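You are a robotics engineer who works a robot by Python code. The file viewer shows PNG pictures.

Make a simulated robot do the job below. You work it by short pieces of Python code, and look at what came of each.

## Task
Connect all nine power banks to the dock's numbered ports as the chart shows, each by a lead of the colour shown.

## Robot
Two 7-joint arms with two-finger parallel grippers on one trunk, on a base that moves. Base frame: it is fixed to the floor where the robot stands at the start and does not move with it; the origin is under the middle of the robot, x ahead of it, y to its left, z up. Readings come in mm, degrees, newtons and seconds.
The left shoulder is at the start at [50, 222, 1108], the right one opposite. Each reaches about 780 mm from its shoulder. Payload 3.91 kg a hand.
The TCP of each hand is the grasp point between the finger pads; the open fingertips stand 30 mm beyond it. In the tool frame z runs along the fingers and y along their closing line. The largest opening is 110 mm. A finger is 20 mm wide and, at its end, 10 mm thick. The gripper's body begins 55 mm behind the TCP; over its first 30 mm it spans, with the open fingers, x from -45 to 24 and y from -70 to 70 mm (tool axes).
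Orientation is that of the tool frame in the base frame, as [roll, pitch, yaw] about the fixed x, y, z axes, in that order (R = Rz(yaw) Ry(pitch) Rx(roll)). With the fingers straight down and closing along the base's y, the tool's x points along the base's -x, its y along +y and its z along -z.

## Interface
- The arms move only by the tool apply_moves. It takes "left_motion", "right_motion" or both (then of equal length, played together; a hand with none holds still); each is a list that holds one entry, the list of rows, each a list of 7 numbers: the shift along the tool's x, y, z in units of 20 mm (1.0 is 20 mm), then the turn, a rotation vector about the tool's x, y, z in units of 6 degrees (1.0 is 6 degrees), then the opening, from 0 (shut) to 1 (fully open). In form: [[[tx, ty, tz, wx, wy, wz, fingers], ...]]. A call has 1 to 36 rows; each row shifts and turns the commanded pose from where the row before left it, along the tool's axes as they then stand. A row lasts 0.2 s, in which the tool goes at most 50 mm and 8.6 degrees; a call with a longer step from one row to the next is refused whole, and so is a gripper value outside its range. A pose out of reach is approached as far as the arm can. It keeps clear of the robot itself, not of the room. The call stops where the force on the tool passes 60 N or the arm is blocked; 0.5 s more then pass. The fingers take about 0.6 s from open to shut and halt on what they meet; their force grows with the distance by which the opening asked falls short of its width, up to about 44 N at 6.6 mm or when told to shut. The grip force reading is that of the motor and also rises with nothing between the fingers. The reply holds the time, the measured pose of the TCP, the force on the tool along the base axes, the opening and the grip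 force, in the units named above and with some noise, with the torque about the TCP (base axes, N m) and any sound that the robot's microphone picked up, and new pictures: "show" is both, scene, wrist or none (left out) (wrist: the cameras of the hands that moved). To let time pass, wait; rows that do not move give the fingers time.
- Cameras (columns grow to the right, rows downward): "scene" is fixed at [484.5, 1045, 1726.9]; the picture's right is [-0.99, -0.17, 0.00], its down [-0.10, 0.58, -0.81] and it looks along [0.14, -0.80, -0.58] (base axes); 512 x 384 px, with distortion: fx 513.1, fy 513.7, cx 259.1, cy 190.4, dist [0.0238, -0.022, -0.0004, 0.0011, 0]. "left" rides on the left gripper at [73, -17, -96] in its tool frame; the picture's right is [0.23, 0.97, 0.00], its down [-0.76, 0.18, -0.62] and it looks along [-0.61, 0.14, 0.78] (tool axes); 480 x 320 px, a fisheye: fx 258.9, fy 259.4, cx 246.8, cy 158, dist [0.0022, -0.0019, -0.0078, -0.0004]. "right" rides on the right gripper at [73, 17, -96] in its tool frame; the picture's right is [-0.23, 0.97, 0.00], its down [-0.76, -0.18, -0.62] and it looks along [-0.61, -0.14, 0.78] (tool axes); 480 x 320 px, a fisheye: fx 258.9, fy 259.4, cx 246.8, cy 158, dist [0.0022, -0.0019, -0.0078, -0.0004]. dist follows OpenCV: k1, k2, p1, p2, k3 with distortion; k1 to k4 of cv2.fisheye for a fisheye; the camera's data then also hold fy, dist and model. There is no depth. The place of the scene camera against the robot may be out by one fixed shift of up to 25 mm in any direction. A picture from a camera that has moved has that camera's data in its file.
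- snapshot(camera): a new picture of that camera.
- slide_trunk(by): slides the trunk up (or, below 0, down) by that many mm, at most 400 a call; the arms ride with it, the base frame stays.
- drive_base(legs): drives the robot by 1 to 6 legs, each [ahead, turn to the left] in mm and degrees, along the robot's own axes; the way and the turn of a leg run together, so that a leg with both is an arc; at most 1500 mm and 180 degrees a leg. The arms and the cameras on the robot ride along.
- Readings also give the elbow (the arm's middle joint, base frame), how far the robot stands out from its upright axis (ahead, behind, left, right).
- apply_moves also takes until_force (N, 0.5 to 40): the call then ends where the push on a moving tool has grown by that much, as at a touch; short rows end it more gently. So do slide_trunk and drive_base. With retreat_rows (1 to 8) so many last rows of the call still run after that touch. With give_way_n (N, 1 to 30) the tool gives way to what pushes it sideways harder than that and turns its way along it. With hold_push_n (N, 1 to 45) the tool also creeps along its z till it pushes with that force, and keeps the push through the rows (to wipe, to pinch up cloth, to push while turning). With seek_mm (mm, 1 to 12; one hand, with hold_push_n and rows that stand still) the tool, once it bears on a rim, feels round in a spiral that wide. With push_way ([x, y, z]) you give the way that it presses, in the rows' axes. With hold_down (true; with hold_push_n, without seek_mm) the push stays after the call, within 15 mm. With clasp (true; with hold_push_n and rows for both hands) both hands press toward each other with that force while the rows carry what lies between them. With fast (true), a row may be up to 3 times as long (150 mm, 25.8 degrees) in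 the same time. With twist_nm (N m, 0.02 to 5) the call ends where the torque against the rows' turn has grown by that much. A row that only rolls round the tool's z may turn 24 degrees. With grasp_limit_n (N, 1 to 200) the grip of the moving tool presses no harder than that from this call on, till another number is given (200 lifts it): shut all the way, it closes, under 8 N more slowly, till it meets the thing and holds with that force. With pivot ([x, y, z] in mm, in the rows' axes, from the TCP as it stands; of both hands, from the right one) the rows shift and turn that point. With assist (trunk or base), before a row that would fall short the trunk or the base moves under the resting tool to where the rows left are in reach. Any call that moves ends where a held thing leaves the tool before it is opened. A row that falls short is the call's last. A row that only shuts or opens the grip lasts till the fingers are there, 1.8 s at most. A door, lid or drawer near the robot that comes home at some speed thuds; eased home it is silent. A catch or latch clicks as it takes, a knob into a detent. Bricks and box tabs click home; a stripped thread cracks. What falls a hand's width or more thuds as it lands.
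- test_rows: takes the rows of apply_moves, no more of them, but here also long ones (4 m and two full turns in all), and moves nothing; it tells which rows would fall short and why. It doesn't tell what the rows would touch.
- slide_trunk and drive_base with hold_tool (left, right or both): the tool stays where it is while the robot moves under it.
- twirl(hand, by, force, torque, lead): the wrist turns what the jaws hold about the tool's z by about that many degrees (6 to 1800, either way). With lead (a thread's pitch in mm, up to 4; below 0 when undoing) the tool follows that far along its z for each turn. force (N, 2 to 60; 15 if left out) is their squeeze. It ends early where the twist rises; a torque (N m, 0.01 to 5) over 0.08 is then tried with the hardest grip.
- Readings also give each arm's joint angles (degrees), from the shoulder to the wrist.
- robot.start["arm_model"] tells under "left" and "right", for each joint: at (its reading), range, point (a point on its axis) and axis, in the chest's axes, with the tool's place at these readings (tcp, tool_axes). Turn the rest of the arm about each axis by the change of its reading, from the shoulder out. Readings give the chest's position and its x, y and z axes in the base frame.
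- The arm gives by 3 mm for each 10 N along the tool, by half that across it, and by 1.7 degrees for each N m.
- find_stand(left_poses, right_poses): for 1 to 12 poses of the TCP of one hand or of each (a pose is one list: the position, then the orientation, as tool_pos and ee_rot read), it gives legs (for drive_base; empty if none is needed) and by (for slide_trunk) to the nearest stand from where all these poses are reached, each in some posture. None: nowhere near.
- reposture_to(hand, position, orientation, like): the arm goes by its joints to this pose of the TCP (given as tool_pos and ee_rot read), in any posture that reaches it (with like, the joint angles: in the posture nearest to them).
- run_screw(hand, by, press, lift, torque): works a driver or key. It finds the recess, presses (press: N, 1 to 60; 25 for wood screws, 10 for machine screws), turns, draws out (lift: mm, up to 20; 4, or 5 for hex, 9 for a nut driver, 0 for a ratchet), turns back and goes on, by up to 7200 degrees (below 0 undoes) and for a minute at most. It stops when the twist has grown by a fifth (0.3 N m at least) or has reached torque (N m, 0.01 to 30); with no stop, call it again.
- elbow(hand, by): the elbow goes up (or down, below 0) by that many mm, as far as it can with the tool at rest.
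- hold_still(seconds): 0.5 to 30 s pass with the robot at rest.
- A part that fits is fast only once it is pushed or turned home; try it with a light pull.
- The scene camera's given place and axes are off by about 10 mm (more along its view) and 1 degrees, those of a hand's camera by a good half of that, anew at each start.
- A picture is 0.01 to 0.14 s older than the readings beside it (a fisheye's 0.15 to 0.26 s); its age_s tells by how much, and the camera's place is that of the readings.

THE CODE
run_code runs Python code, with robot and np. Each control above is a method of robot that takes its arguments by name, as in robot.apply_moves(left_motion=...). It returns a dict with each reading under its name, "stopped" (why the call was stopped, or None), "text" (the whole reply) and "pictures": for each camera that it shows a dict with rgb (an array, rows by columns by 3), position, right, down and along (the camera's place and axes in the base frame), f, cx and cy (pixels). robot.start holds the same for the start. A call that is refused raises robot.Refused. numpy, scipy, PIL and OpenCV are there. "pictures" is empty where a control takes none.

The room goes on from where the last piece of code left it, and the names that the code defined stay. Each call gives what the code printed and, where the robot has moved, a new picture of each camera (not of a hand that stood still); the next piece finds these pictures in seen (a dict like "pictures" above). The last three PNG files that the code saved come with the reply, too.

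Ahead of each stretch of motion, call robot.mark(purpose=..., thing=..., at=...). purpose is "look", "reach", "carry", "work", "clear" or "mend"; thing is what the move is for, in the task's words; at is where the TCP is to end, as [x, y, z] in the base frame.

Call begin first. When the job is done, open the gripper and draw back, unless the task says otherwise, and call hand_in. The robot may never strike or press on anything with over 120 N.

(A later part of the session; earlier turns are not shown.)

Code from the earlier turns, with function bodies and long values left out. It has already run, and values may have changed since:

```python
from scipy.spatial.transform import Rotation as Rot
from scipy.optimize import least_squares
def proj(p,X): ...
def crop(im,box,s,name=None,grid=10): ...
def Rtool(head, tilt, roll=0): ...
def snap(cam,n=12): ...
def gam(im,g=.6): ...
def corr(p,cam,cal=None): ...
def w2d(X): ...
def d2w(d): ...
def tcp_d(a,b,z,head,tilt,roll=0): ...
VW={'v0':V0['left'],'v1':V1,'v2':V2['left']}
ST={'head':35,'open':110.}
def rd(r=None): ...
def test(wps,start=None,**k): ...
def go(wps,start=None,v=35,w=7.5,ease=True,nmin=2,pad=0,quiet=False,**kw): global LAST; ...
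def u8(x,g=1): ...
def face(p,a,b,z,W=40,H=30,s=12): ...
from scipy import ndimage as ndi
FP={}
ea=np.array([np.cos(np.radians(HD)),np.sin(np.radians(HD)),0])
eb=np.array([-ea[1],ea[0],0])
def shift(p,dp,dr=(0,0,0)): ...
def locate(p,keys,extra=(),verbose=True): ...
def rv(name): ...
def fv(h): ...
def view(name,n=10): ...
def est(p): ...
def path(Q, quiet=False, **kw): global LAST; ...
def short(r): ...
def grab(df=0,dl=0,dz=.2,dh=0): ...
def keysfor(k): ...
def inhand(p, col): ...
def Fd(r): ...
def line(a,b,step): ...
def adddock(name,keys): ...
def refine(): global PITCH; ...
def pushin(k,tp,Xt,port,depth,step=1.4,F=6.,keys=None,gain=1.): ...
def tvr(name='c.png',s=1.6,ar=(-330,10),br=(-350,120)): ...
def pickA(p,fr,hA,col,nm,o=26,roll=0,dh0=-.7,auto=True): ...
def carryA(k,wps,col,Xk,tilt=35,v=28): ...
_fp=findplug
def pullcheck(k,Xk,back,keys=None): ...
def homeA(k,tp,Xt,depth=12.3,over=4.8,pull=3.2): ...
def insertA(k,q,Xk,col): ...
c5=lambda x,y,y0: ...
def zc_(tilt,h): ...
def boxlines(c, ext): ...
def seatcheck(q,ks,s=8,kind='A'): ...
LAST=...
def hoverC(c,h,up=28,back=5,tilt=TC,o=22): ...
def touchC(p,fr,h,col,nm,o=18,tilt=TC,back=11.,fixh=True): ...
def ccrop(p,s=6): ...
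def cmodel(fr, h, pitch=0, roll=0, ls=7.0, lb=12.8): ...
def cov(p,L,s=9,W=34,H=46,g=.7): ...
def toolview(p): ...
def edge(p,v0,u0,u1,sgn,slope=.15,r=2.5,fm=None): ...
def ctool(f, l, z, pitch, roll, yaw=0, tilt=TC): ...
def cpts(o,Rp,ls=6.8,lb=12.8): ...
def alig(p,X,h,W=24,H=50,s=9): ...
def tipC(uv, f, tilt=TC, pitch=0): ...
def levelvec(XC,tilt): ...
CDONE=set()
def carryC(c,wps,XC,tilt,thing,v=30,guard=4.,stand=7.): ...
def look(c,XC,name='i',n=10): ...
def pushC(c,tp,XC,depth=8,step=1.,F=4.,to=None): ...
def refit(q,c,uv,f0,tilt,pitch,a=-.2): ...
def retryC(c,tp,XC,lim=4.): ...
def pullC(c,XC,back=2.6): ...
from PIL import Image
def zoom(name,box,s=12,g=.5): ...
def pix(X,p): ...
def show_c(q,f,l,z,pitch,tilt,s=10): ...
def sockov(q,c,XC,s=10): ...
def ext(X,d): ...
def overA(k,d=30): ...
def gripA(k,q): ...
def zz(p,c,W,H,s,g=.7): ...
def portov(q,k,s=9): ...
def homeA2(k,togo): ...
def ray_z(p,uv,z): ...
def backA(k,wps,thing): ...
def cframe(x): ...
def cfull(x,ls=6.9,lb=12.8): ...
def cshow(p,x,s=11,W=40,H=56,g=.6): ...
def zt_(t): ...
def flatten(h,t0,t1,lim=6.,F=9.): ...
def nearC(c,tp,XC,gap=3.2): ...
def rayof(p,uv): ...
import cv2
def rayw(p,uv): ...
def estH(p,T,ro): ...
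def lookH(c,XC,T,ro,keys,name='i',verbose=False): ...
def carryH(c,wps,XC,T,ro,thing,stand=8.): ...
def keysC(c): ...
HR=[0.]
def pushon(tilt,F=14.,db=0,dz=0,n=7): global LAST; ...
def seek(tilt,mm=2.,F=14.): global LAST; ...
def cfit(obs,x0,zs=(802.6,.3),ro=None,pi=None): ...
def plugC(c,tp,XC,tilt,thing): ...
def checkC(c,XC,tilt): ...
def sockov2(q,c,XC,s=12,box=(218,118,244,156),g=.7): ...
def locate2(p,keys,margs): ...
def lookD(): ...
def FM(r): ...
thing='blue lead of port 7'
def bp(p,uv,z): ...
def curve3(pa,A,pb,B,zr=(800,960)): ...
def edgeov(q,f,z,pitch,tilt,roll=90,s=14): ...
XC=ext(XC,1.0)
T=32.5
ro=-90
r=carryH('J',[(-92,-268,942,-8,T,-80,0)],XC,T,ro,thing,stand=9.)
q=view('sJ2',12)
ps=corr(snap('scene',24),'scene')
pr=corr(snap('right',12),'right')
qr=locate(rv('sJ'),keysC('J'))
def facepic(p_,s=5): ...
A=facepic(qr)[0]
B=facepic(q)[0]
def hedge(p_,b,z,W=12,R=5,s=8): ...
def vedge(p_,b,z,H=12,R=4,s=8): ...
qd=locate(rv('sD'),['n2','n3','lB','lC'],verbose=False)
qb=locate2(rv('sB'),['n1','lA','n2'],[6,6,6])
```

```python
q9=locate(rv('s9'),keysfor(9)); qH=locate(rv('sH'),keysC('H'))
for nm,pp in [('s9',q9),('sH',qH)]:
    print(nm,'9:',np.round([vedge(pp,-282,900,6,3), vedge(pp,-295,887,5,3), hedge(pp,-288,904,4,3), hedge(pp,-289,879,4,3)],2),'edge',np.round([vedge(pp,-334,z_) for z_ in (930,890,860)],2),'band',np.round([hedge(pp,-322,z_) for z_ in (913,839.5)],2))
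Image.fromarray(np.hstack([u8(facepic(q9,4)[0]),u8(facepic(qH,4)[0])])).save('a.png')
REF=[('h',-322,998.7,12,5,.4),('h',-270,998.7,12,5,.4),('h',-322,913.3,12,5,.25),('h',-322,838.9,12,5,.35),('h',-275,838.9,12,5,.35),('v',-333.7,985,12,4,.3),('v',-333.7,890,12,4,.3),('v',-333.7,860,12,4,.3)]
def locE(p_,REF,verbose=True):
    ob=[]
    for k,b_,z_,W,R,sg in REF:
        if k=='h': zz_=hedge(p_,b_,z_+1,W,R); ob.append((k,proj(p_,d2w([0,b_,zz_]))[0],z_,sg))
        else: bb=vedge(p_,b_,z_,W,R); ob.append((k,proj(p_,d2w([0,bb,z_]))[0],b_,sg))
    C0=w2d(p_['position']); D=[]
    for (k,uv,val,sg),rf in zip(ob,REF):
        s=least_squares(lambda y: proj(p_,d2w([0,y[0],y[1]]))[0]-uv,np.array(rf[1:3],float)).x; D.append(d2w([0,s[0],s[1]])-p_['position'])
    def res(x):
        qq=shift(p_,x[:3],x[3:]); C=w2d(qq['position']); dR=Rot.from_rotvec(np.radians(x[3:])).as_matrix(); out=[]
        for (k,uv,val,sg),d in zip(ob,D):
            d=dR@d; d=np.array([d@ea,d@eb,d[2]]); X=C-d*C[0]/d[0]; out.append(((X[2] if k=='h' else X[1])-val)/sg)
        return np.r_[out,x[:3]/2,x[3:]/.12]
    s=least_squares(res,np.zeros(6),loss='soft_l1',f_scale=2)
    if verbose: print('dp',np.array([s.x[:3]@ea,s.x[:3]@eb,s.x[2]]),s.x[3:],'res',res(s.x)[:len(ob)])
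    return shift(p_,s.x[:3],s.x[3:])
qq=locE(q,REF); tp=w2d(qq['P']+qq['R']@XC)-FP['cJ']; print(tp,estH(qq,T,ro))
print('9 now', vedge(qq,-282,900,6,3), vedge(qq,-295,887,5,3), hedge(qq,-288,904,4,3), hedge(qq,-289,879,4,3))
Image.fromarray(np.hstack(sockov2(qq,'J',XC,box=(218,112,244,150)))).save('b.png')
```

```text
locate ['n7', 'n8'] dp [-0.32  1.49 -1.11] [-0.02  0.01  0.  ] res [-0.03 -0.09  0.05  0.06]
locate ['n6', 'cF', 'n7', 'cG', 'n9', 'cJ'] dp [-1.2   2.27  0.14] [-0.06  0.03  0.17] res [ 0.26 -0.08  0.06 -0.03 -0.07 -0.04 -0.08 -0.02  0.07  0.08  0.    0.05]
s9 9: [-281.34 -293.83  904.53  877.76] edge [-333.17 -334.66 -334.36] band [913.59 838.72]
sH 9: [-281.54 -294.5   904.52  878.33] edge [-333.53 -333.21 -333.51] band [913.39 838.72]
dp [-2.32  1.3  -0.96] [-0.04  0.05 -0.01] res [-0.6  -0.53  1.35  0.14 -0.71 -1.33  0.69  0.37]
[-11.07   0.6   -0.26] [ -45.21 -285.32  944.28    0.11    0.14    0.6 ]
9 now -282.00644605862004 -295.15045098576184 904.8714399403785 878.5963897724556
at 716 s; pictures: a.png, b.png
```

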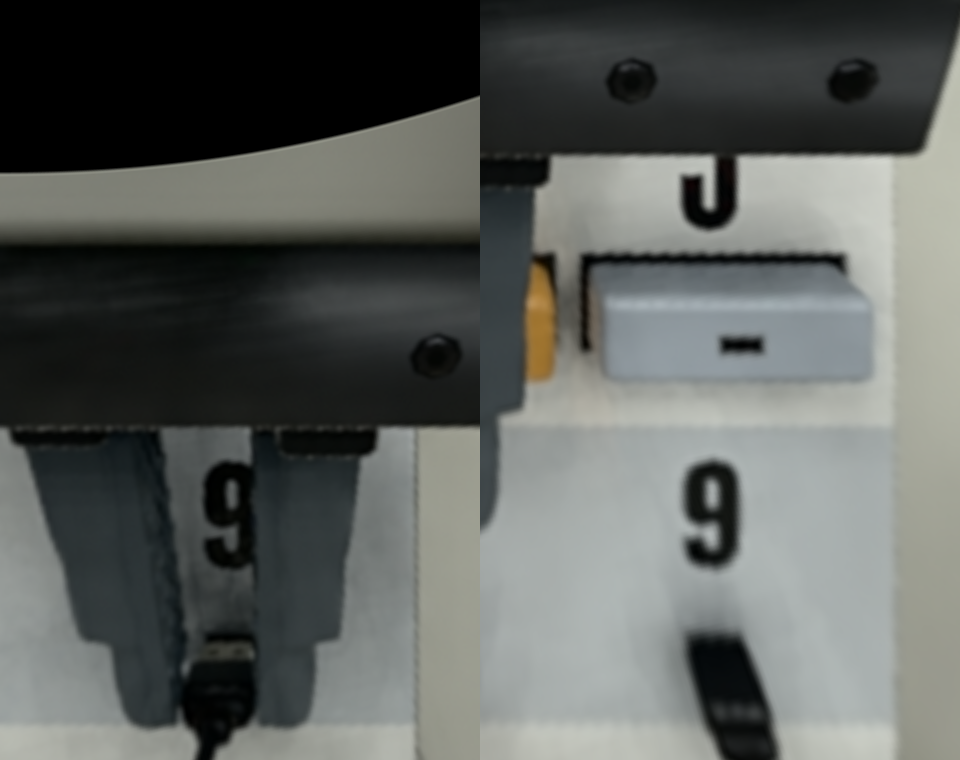

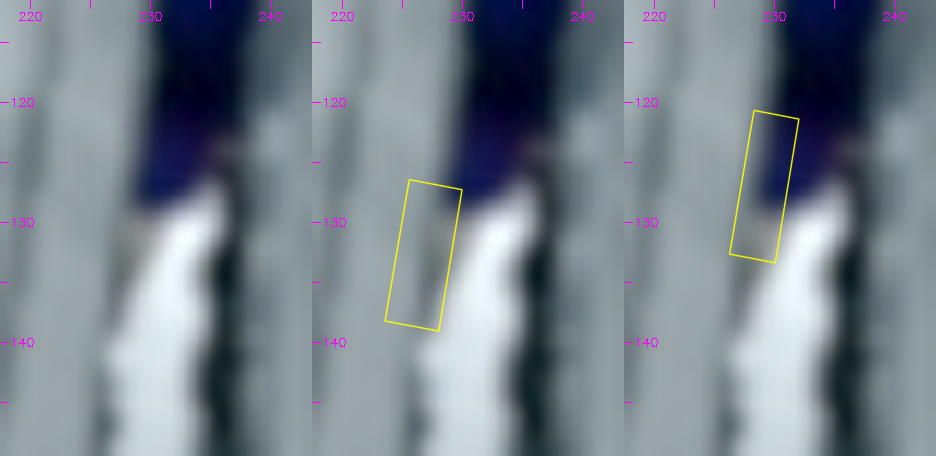

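```python
REF+=[('v',-281.5,900,6,2.5,.35),('h',-288,904.5,4,3,.35),('h',-289,878.2,4,3,.35)]
def lookJ():
    qq=locE(view('i',12),REF); tp=w2d(qq['P']+qq['R']@XC)-FP['cJ']; print('tp',tp,'turn',estH(qq,T,ro)[3:]); return qq,tp
HR[0]=ro
robot.mark(purpose='work',thing='%s: press its small plug into bank J'%thing,at=tcp_d(*(ST['aim']+[17,0,0,0,0,0]))[0].round().tolist())
a0=ST['aim'].copy(); m=a0.copy(); m[:3]+=[7,-.3,.35]; z1=m.copy(); z1[0]=a0[0]+11.1+5
r=path([(*x,0) for x in line(a0,m,2.4)+line(m,z1,1.)],until_force=6.); FM(r)
qq,tp=lookJ()
if r['stopped']: ST['aim'][0]=a0[0]+tp[0]+11.1
Image.fromarray(np.hstack(sockov2(qq,'J',XC,box=(218,112,244,150)))).save('b.png')
ps=corr(snap('scene',16),'scene'); Image.fromarray(np.array(crop(gam(ps['rgb'],.8),(215,115,285,185),13,grid=0))).save('a.png')
```

```text
t 718.9 read [ -33.53 -287.85  944.     59.64  -26.57  -89.78] F [-0.8  -0.07  0.  ] w 4.4 43.7 q [ 11   3  -3  87  84 -39  12] ['stopped in row 11 (left hand): the force on the tool changed by as much as was asked; the ']
F [-0.8  -0.07  0.  ] M [-0.03  0.03  0.03]
dp [-0.31  1.87 -0.52] [-0.04 -0.01  0.01] res [-0.71 -1.02  1.47 -0.65 -0.63 -0.94  0.26  0.16  0.37  0.94  0.13]
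tp [ 1.18 -0.1  -1.04] turn [0.01 0.12 0.64]
at 719 s; pictures: scene, left, b.png, a.png
```

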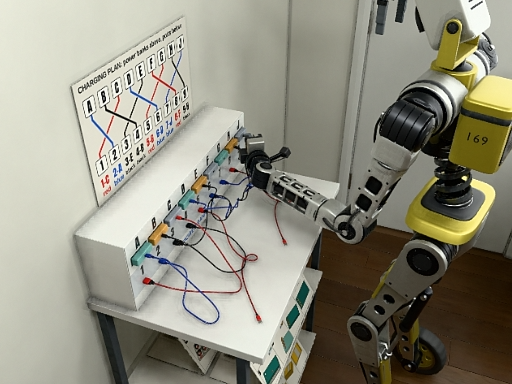

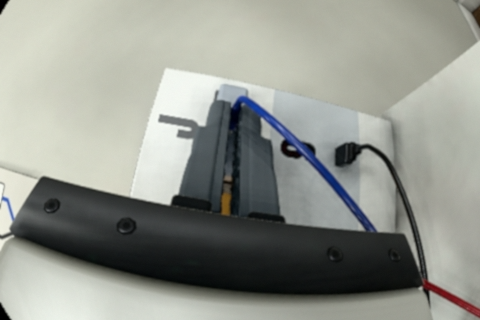

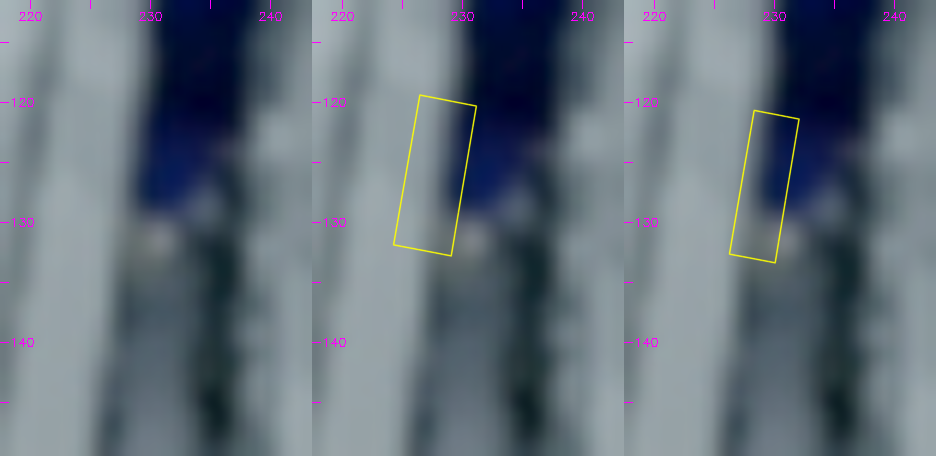

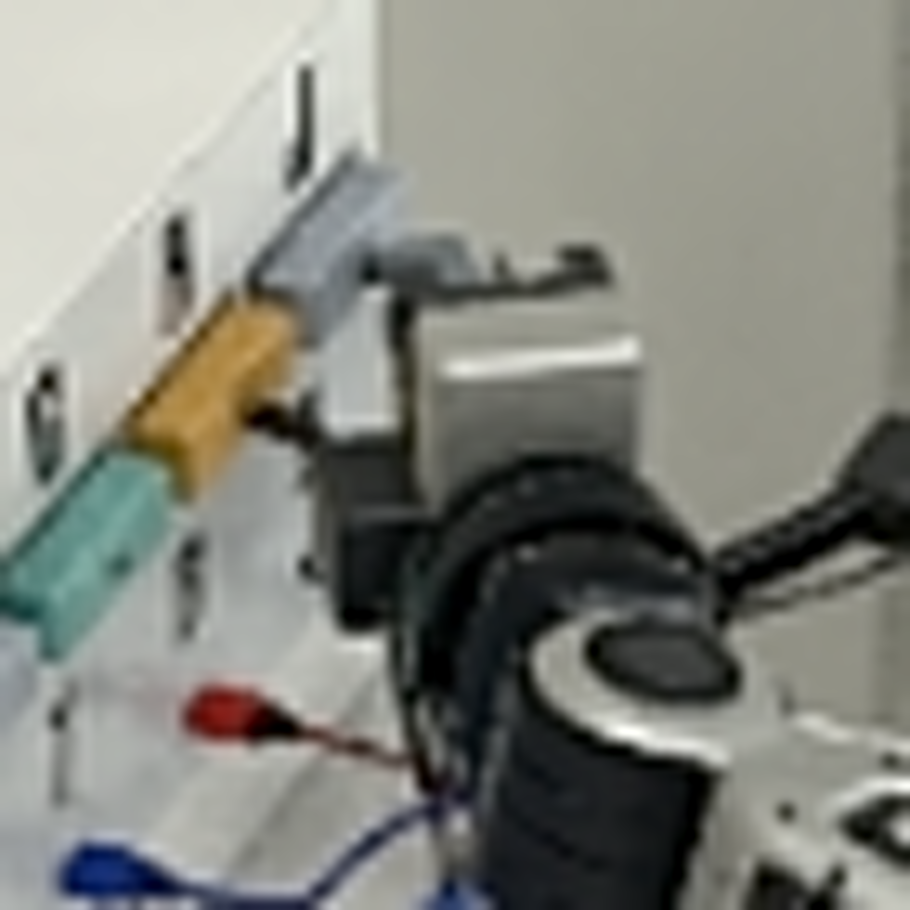

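```python
r=pushon(T,16.,db=1.0,dz=.3,n=11); FM(r)
qq,tp=lookJ()
Image.fromarray(np.hstack(sockov2(qq,'J',XC,box=(218,112,244,150)))).save('b.png')
ps=corr(snap('scene',16),'scene'); Image.fromarray(np.array(crop(gam(ps['rgb'],.8),(215,115,285,185),13,grid=0))).save('a.png')
```

```text
t 721.5 read [ -28.96 -290.09  944.9  -174.29 -153.43  -89.78] F [-12.49  -1.85   1.7 ] w 4.4 43.7 q [ 12   3  -3  85  85 -40  11] []
F [-14.27   1.09   0.93] M [-0.08 -0.06 -0.2 ]
dp [-2.62  2.75  0.08] [-0.01 -0.01  0.02] res [-0.57 -1.02  1.5  -0.57  0.2  -0.56  0.06 -0.13  0.54 -0.02 -0.05]
tp [ 2.59 -1.86  0.22] turn [-0.21 -0.01 -0.24]
at 721 s; pictures: scene, left, b.png, a.png
```

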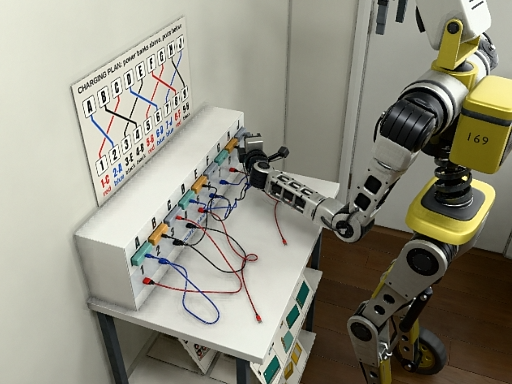

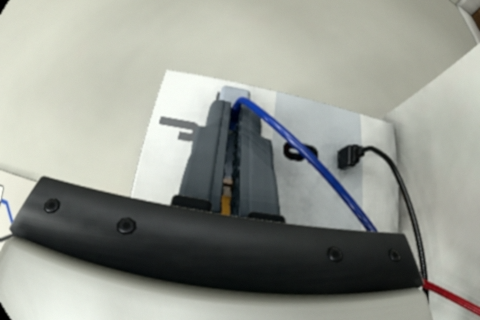

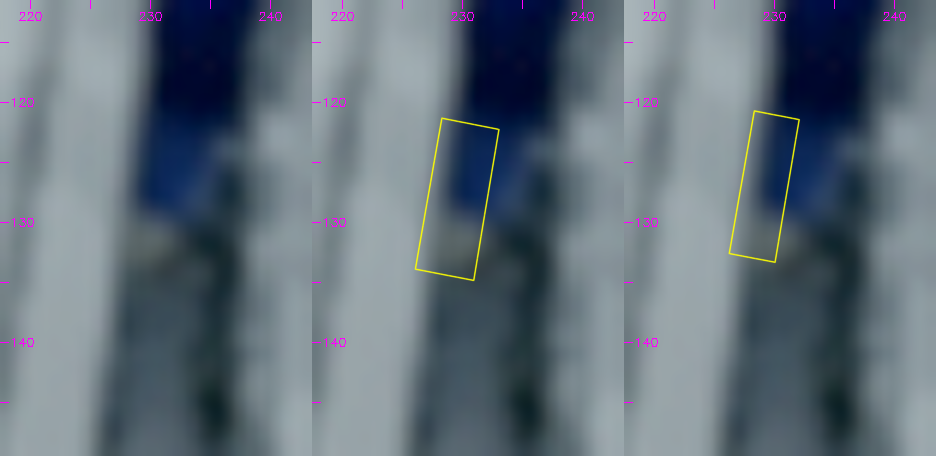

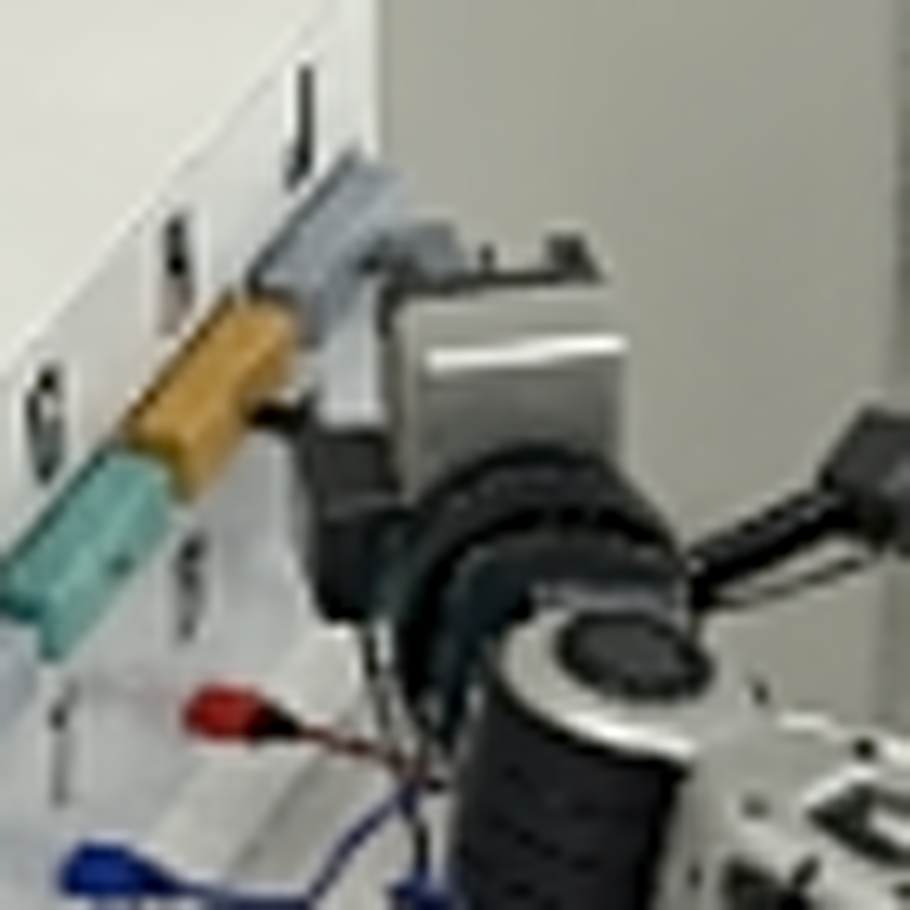

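```python
r=pushon(T,20.,db=.3,dz=.2,n=11); FM(r)
qq,tp=lookJ()
Image.fromarray(np.hstack(sockov2(qq,'J',XC,box=(218,112,244,150)))).save('b.png')
ps=corr(snap('scene',16),'scene'); Image.fromarray(np.array(crop(gam(ps['rgb'],.8),(215,115,285,185),13,grid=0))).save('a.png')
```

```text
t 724.0 read [ -26.66 -288.63  944.65  166.97 -135.    -89.86] F [-19.21   0.39   1.6 ] w 4.4 44.5 q [ 13   3  -2  84  86 -41  10] ['heard: snap']
F [-17.88  -0.61   1.73] M [-0.04 -0.05 -0.31]
dp [ 0.16  2.05 -0.04] [-0.02  0.01  0.02] res [-0.58 -0.79  1.44 -0.05 -0.43 -1.11  0.18 -0.1   0.99 -0.12  0.09]
tp [ 7.71 -2.19  0.33] turn [-0.15  0.09 -0.57]
at 724 s; pictures: scene, left, b.png, a.png
```

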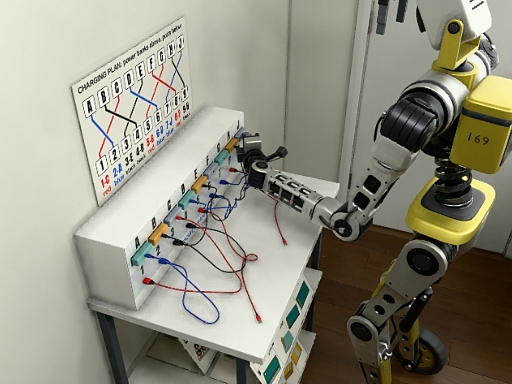

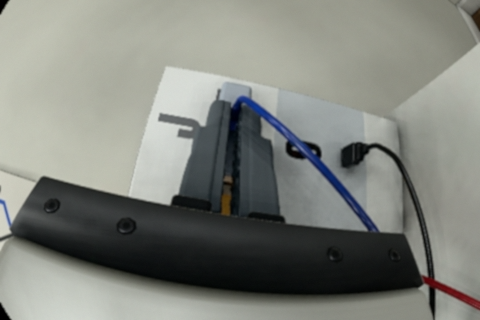

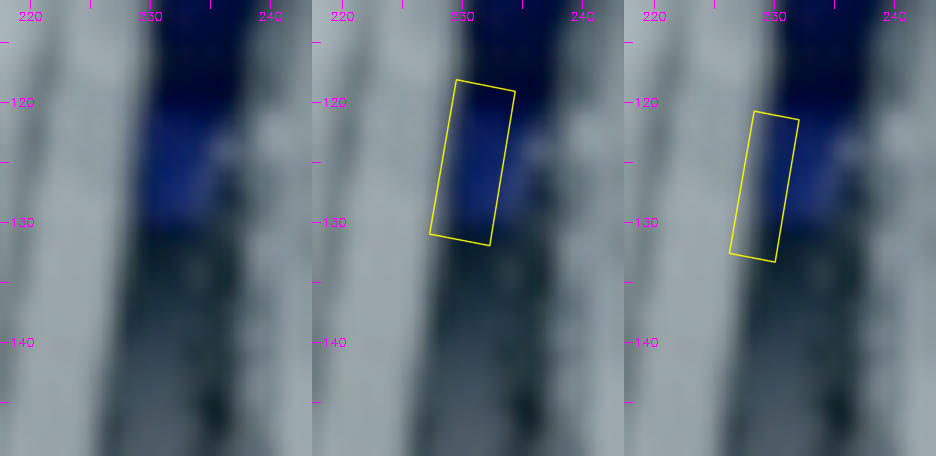

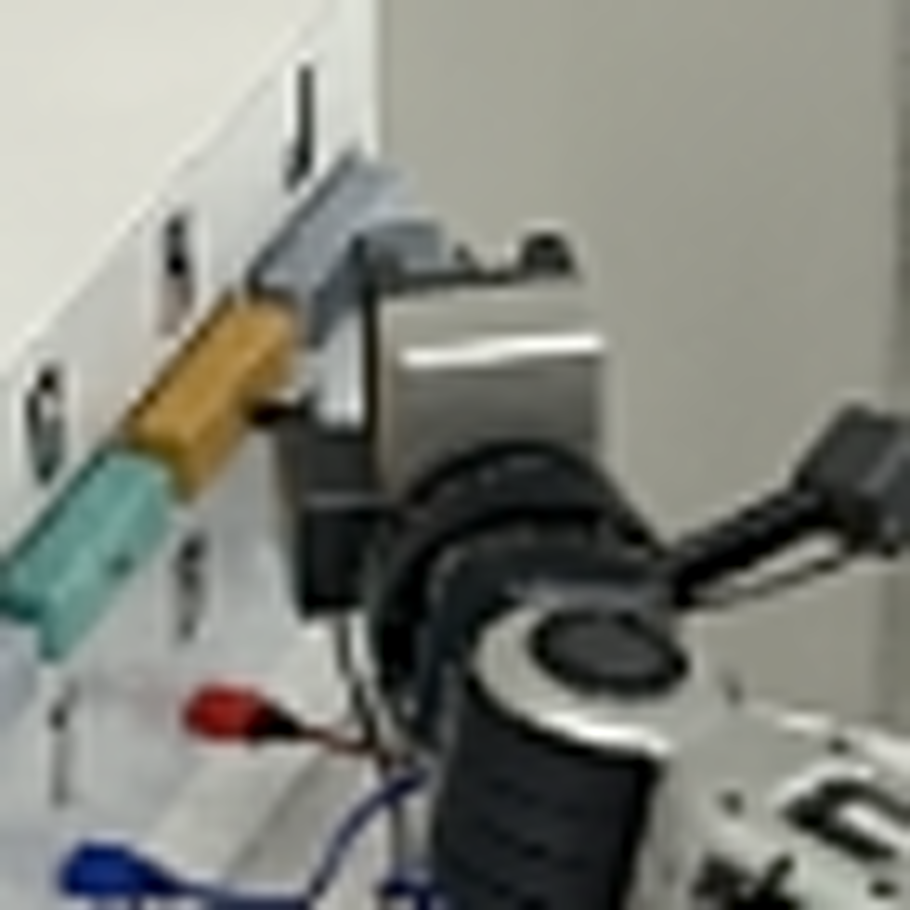

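```python
a0=ST['aim'].copy(); z1=a0.copy(); z1[:3]+=[-8.6,-1.5,.4]
r=path([(*x,0) for x in line(a0,z1,2.2)+[z1]]); FM(r)
qq,tp=lookJ()
tvr('a.png')
Fp=Fd(LAST); ST['aim']=np.r_[rd()[:3]-Fp/np.array([2.5,3,3]),0,T,ro]
a0=ST['aim'].copy(); a0[0]+=max(0,Fp[0]/2.5)*.7
zt=Rtool(0,T,ro)[:,2]; w0=(*(a0[:3]-26*zt+[0,0,2]),0,T,ro,18)
hv=hoverC((-243,-20),120,up=28,back=7,tilt=6)
cands=[[w0,(-85,-250,968,0,30,-75,22),(-140,-205,965,15,20,-40,22),(-195,-120,925,70,9,-6,22),hv],
[w0,(-85,-250,968,-3,30,-75,22),(-130,-220,960,0,20,-35,22),(-185,-130,920,55,9,0,22),hv]]
for w in cands: test(w,start=a0,v=35,w=7.5)
```

```text
t 725.1 read [ -26.29 -289.45  944.35   33.17   -0.    -89.9 ] F [-1.58 -2.18  0.7 ] w 4.4 44.5 q [ 12   3  -3  85  84 -39  12] []
F [-1.58 -2.18  0.7 ] M [-0.09 -0.03 -0.03]
dp [-0.99  1.54  0.12] [-0.01  0.   -0.03] res [-0.36 -0.53  1.4   0.25 -1.05 -0.66  0.62  0.37 -0.52  0.21 -0.39]
tp [ 7.5  -1.86  0.34] turn [0.1  0.09 0.65]
26 rows every row is in reach
28 rows every row is in reach
at 725 s; pictures: scene, a.png
```

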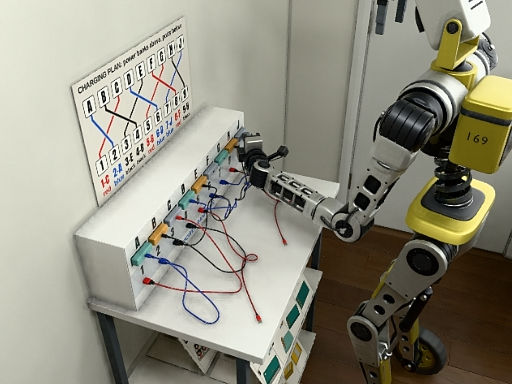

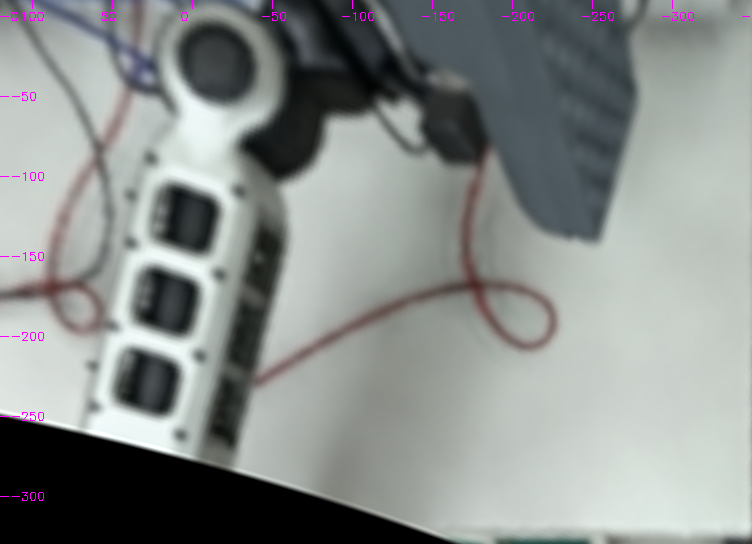

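```python
z1=ST['aim'].copy(); z1[:3]+=[-2.1,-.6,.2]
r=path([(*z1,0),(*z1,0)]); FM(r); qq,tp=lookJ(); Fp=Fd(r)
if tp[0]>5.8:
    CDONE.add('J'); HR[0]=0
    ST['aim']=np.r_[rd()[:3]-Fp/np.array([2.5,3,3]),0,T,ro]
    a0=ST['aim'].copy(); a0[0]+=max(0,Fp[0]/2.5)*.7
    w0=(*(a0[:3]-26*zt+[0,0,2]),0,T,ro,18); wps=[w0]+cands[0][1:]
    robot.mark(purpose='clear',thing=thing,at=tcp_d(*w0[:6])[0].round().tolist())
    path([(*a0,13),(*a0,18)],quiet=True)
    thing='red lead of port 8'
    robot.mark(purpose='reach',thing=thing+', small plug',at=tcp_d(*hv[:6])[0].round().tolist())
    r=go(wps,start=ST['aim'],v=35,w=7.5,pad=1,quiet=True); short(r)
    ST['aim'][:3]=rd()[:3]
    p=view('hF'); Image.fromarray(zz(p,(232,115),70,80,11)).save('a.png')
    ps=corr(snap('scene',24),'scene'); Image.fromarray(np.array(crop(gam(ps['rgb'],.8),(175,120,305,240),8,grid=0))).save('b.png')
```

```text
t 725.6 read [ -26.29 -289.48  944.3    33.57   -0.    -89.8 ] F [ 3.03 -2.22  1.1 ] w 4.4 43.6 q [ 12   2  -3  86  84 -39  12] []
F [ 3.03 -2.22  1.1 ] M [-0.01 -0.05  0.08]
dp [-0.52  2.    0.11] [-0.02  0.02 -0.01] res [-0.69 -0.58  1.43  0.38 -0.96 -1.16  0.51 -0.02  0.48  0.02 -0.12]
tp [ 7.65 -1.96  0.33] turn [0.14 0.09 1.01]
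t 732.2 read [-238.78  -31.68  831.18  120.7     6.2     0.3 ] F [ 0.66  0.24 -0.8 ] w 21.3 0.1 q [   7   40  -22  120   41 -112  172] []
at 732 s; pictures: scene, left, a.png, b.png
```

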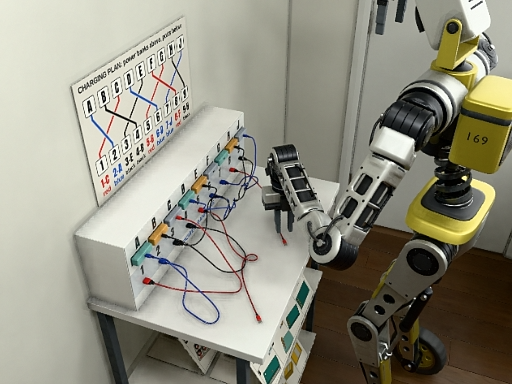

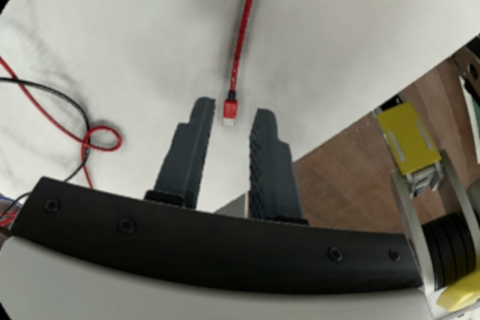

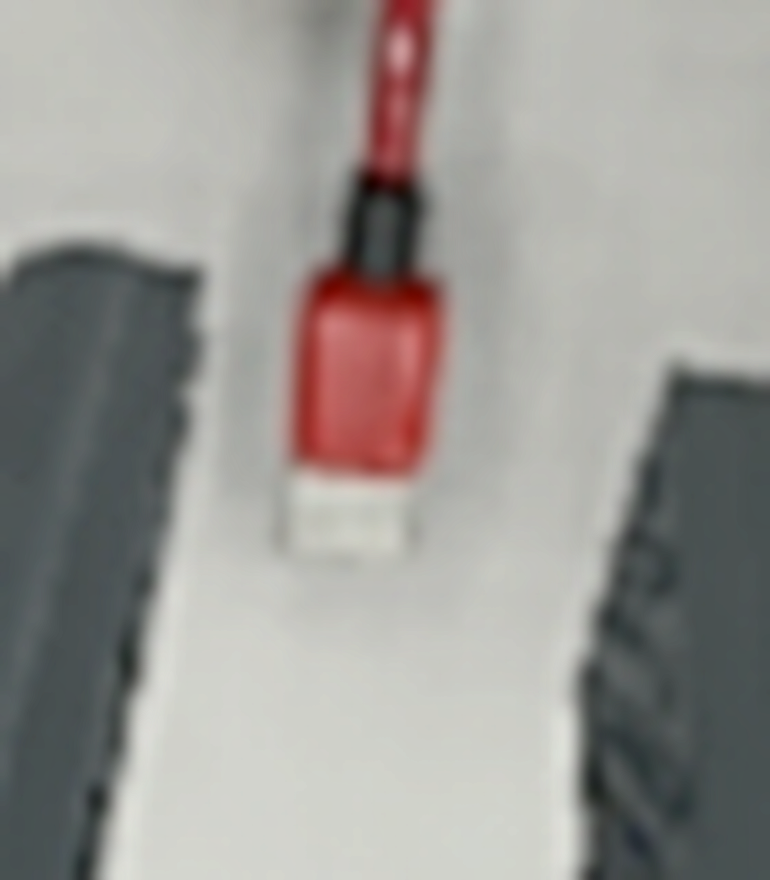

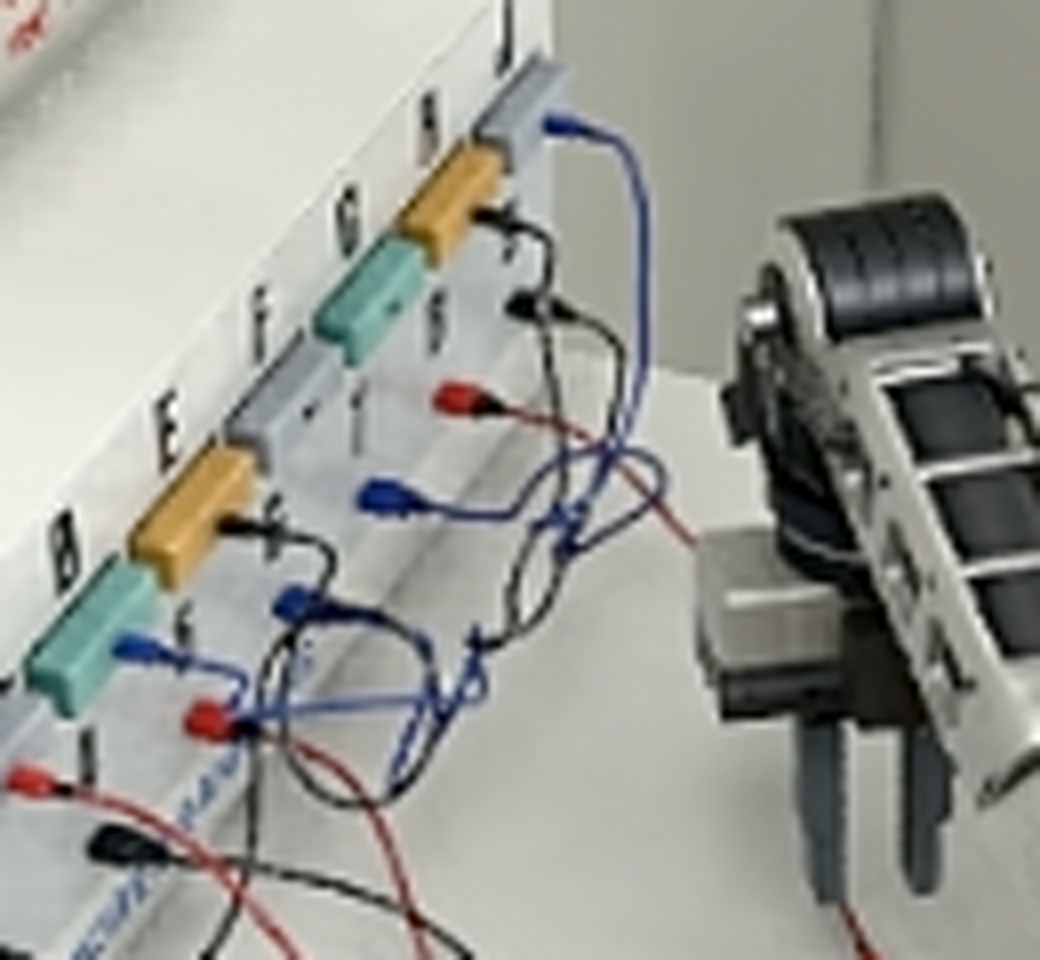

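```python
fr,h,w_,im=_fp(p,np.array([-246.,-15,0]),125.,'red','C'); print(fr,h,w_,est(p)); Image.fromarray(im).save('a.png')
g=fr-11.5*fv(h)
t=test([(g[0],g[1],815,h,6,0,16),(g[0],g[1],801,h,6,0,16)],start=ST['aim'],v=6,w=3)
print(LAST['left_joint angles'],w2d(LAST['left_elbow']))
```

```text
[-248.74  -14.71  805.  ] 126.31279849697499 8.8 [-239.11  -31.92  831.02  120.73    6.12    0.35]
7 rows every row is in reach
[6.6, 40.4, -21.8, 120.5, 41.3, -111.8, 172.4] [-412.2   160.89  983.5 ]
at 732 s; pictures: scene, a.png
```

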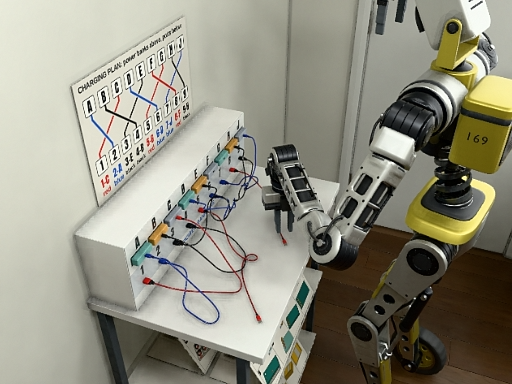

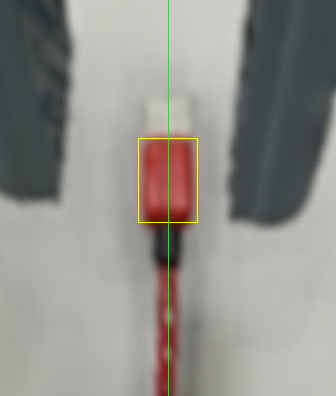

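```python
p2,e,df,dl,im=touchC(p,fr,h,'red','F',o=16,back=11.5)
Image.fromarray(np.hstack([cv2.resize(im,None,fx=2,fy=2)[:760],zz(p2,(232,120),56,76,10)])).save('a.png')
```

```text
t 735.1 read [-244.34  -24.38  801.17  127.2     6.1     0.3 ] F [-0.83  0.54  0.8 ] w 16.3 0.0 q [   1   36  -17  117   35 -109  172] ['stopped in row 12 (left hand): the force on the tool changed by as much as was asked; the ']
est [-244.67  -24.2   801.52  127.22    6.12    0.27] zt 800.1143583772151 front ahead 10.481548133498263 left -1.110022518774523 dh -0.9080622705249084
at 735 s; pictures: scene, left, a.png
```

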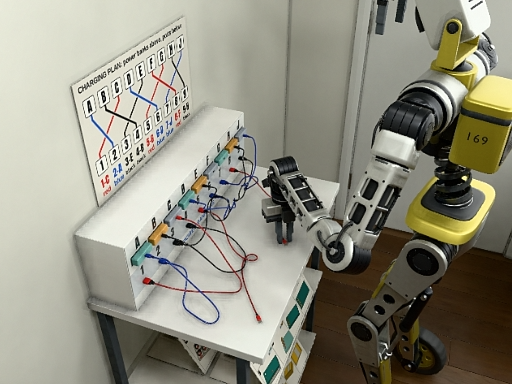

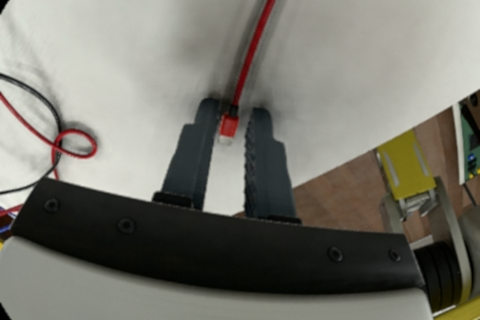

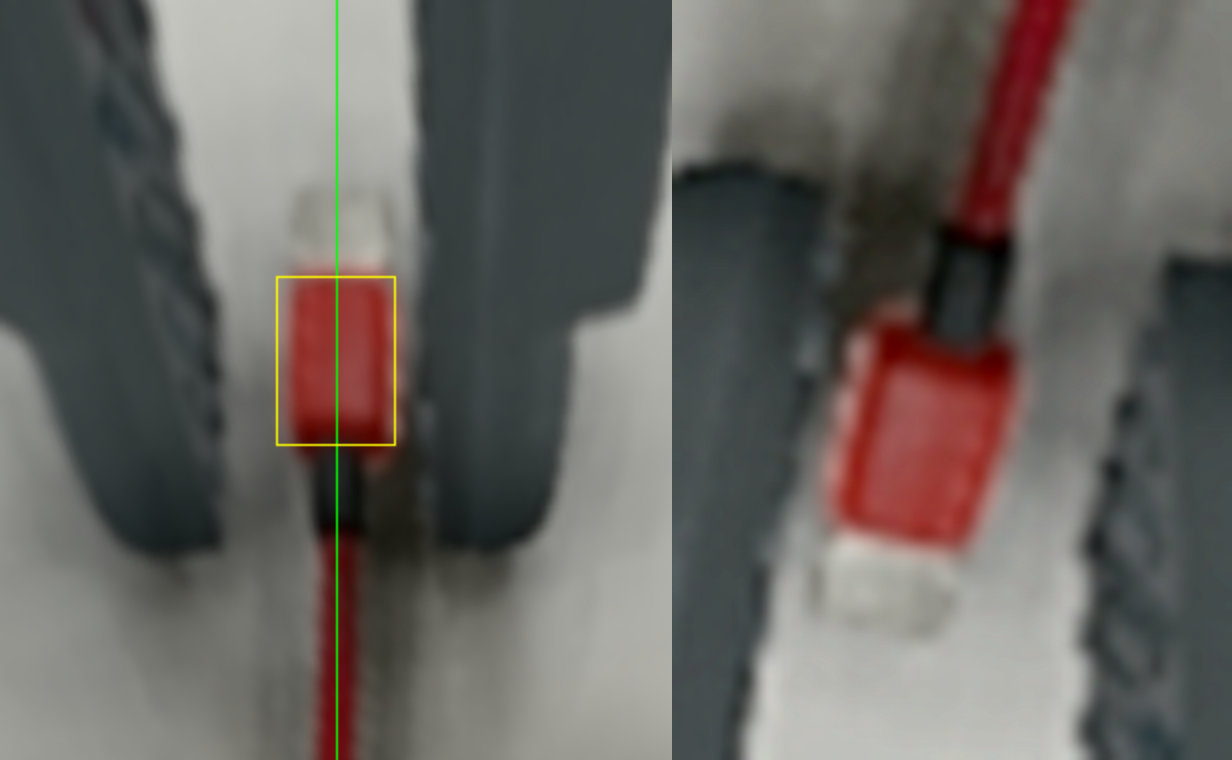

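```python
r=grab(-.4,-1.1,.2)
q=view('gF',14); print(est(q))
a,b,P=show_c(q,11.2,0,1.3,0,6.1); a2,b2,P2=show_c(rv('gA'),11.5,0,1.3,0,6.)
Image.fromarray(np.hstack([np.array(i) for i in (a,b,a2)])).save('a.png')
```

```text
t 736.1 read [-242.83  -25.7   800.57  127.2     6.1     0.3 ] F [ 0.04 -0.2  -0.3 ] w 8.3 44.2 q [   1   36  -17  117   35 -110  172] []
[-244.01  -26.1   801.19  127.22    6.1     0.28]
{'tip': array([226.6, 143.9]), 'front': array([228.5, 136.6]), 'rear': array([232.4, 120.6]), 'rel': array([235.8, 104.6]), 'tipc': array([226.8, 142.5])}
{'tip': array([226.5, 144.3]), 'front': array([228.4, 137. ]), 'rear': array([232.3, 121. ]), 'rel': array([235.7, 105.1]), 'tipc': array([226.7, 142.9])}
at 736 s; pictures: scene, left, a.png
```

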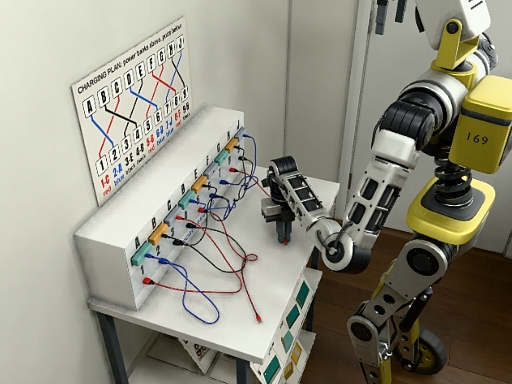

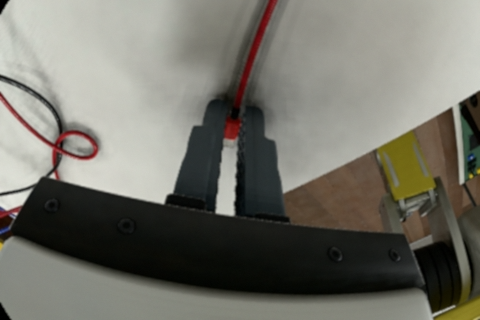

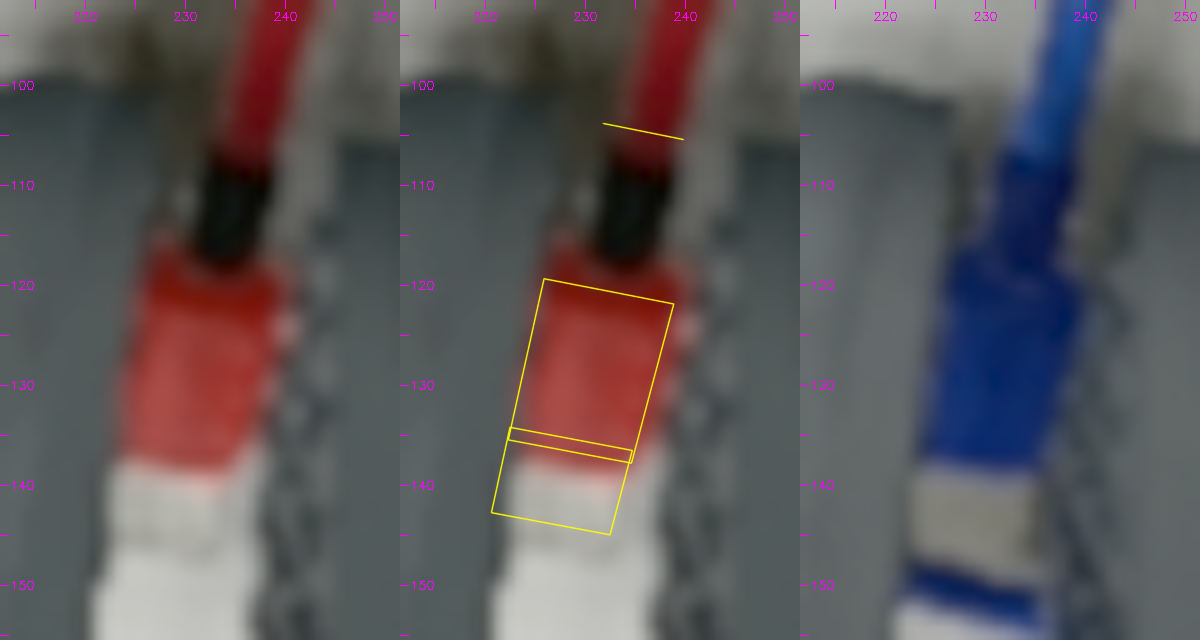

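```python
pD=rv('gD'); Image.fromarray(np.array(crop(gam(pD['rgb'],.7),(262,72,332,118),16,grid=5))).save('a.png')
Image.fromarray(np.hstack([np.array(crop(gam(pp['rgb'],.7),(215,85,250,152),12,grid=5)) for pp in (p,p2)])).save('b.png')
```

```text
at 736 s; pictures: a.png, b.png
```

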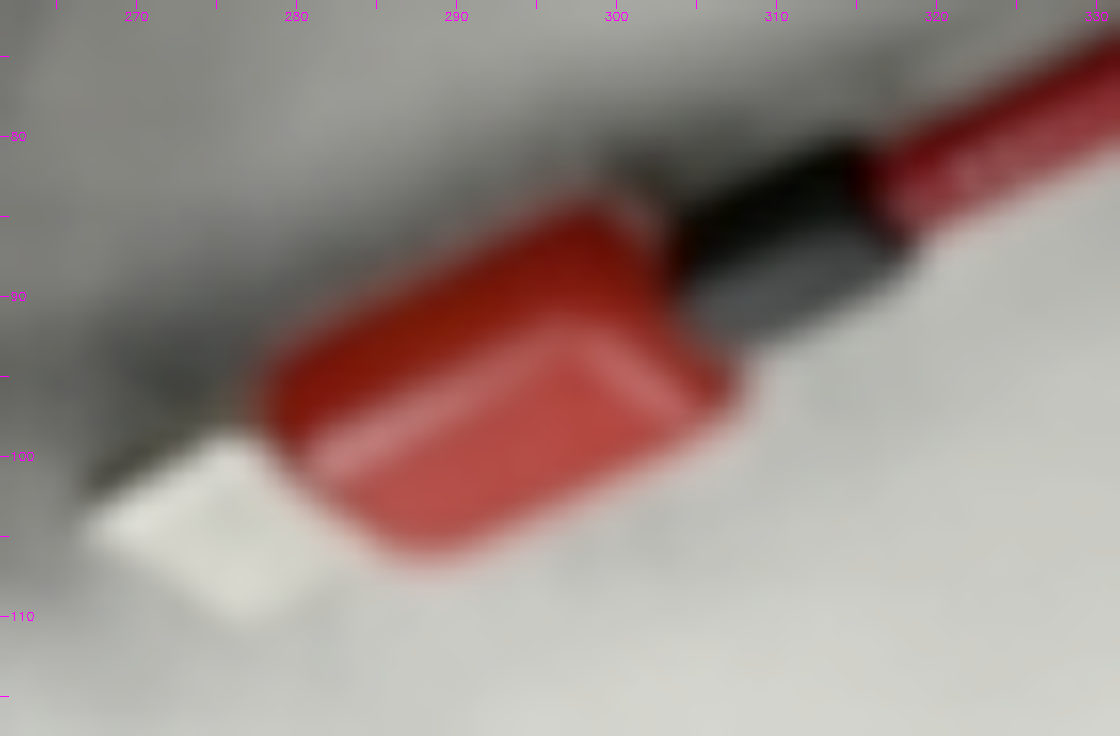

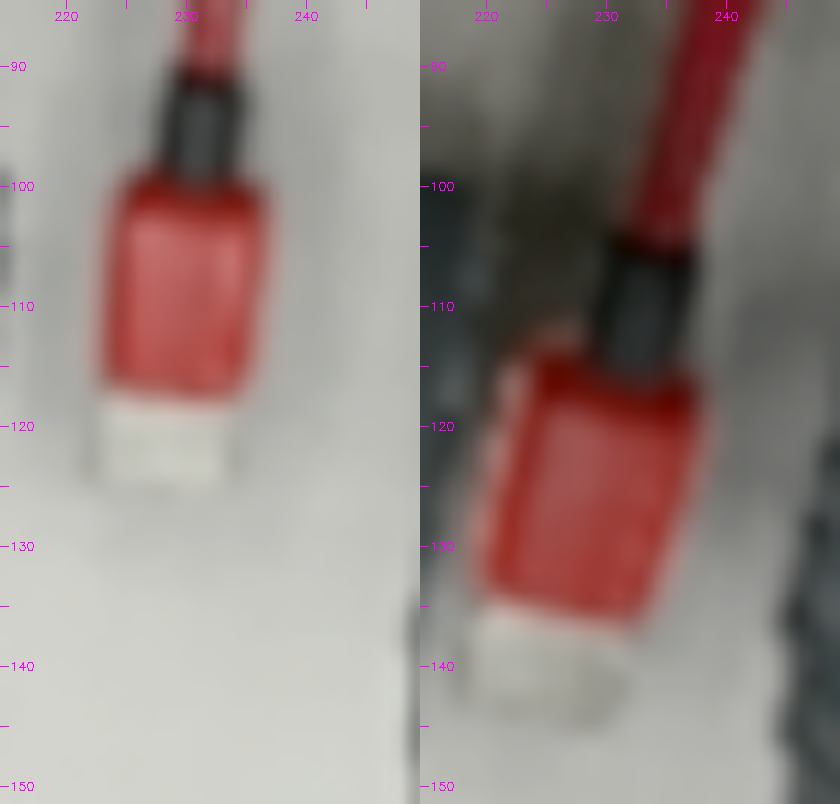

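```python
T=6
o,Rp=ctool(13.1,0,1.3,0,0,0,6.1); XC=ext(cpts(o,Rp)['tipc'],.8); print(XC,keysC('F'))
ST['aim'][:3]=rd()[:3]; a0=ST['aim']
wps=[(a0[0]+2,a0[1]-3,835,123,6,0,0),(-215,-42,900,75,6,0,0),(-145,-64,947,18,6,0,0)]
q=carryC('F',wps,XC,T,thing)
if q is not None:
    tp=w2d(q['P']+q['R']@XC)-FP['cF']; print(tp)
    Image.fromarray(np.hstack([np.array(i) for i in sockov(q,'F',XC)])).save('a.png')
pr=corr(snap('right',12),'right'); Image.fromarray(zz(pr,(380,90),200,180,5)).save('b.png')
```

```text
[-20.4    0.04  31.46] ['n4', 'lD', 'n5', 'lE', 'n7', 'lG', 'cG', 'n8', 'lH']
22 rows every row is in reach
t 748.3 read [-43.72 -70.03 943.75   0.99   5.7    0.2 ] F [-0.17 -0.14  0.2 ] w 8.3 43.9 q [ 58  45 -53  89  62 -99  50] []
refine cost 59.4 n 394 pitch 71.995 rot [-0.01  0.07  0.17]
{'cA': [-15.8, 0.5, 943.9], 'cB': [-16.5, -0.4, 944.4], 'cC': [-16.2, 0.0, 944.4], 'cD': [-16.0, 0.2, 944.3], 'cE': [-16.3, 0.7, 944.2], 'cF': [-16.0, 0.3, 944.3], 'cG': [-16.1, 0.3, 944.3], 'cJ': [-16.3, 0.1, 944.4], 'lA': [-0.0, 0.5, 975.4], 'lB': [-0.0, 0.4, 976.4], 'lD': [0.0, 0.7, 976.6], 'n1': [0.4, -0.6, 892.3], 'n2': [0.4, -0.1, 891.7], 'n3': [0.4, -0.4, 891.6], 'n4': [0.3, -0.4, 891.8], 'n5': [0.3, 0.5, 891.8], 'n6': [0.3, 1.0, 891.2], 'n7': [0.5, 0.6, 893.3], 'n8': [0.3, 0.5, 891.4], 'n9': [0.2, -0.2, 891.6]}
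locate ['n4', 'n5', 'n7', 'cG', 'n8'] dp [-1.65  2.43  1.06] [-0.01  0.    0.05] res [ 0.06 -0.08  0.06 -0.04 -0.01  0.16 -0.01 -0.01 -0.01 -0.02]
true [-44.92 -68.28 944.47   1.04   5.67   0.26] tip [-24.48 -67.87 945.03] socket [-16.01 -71.73 944.28]
[-8.48  3.86  0.75]
at 748 s; pictures: scene, left, a.png, b.png
```

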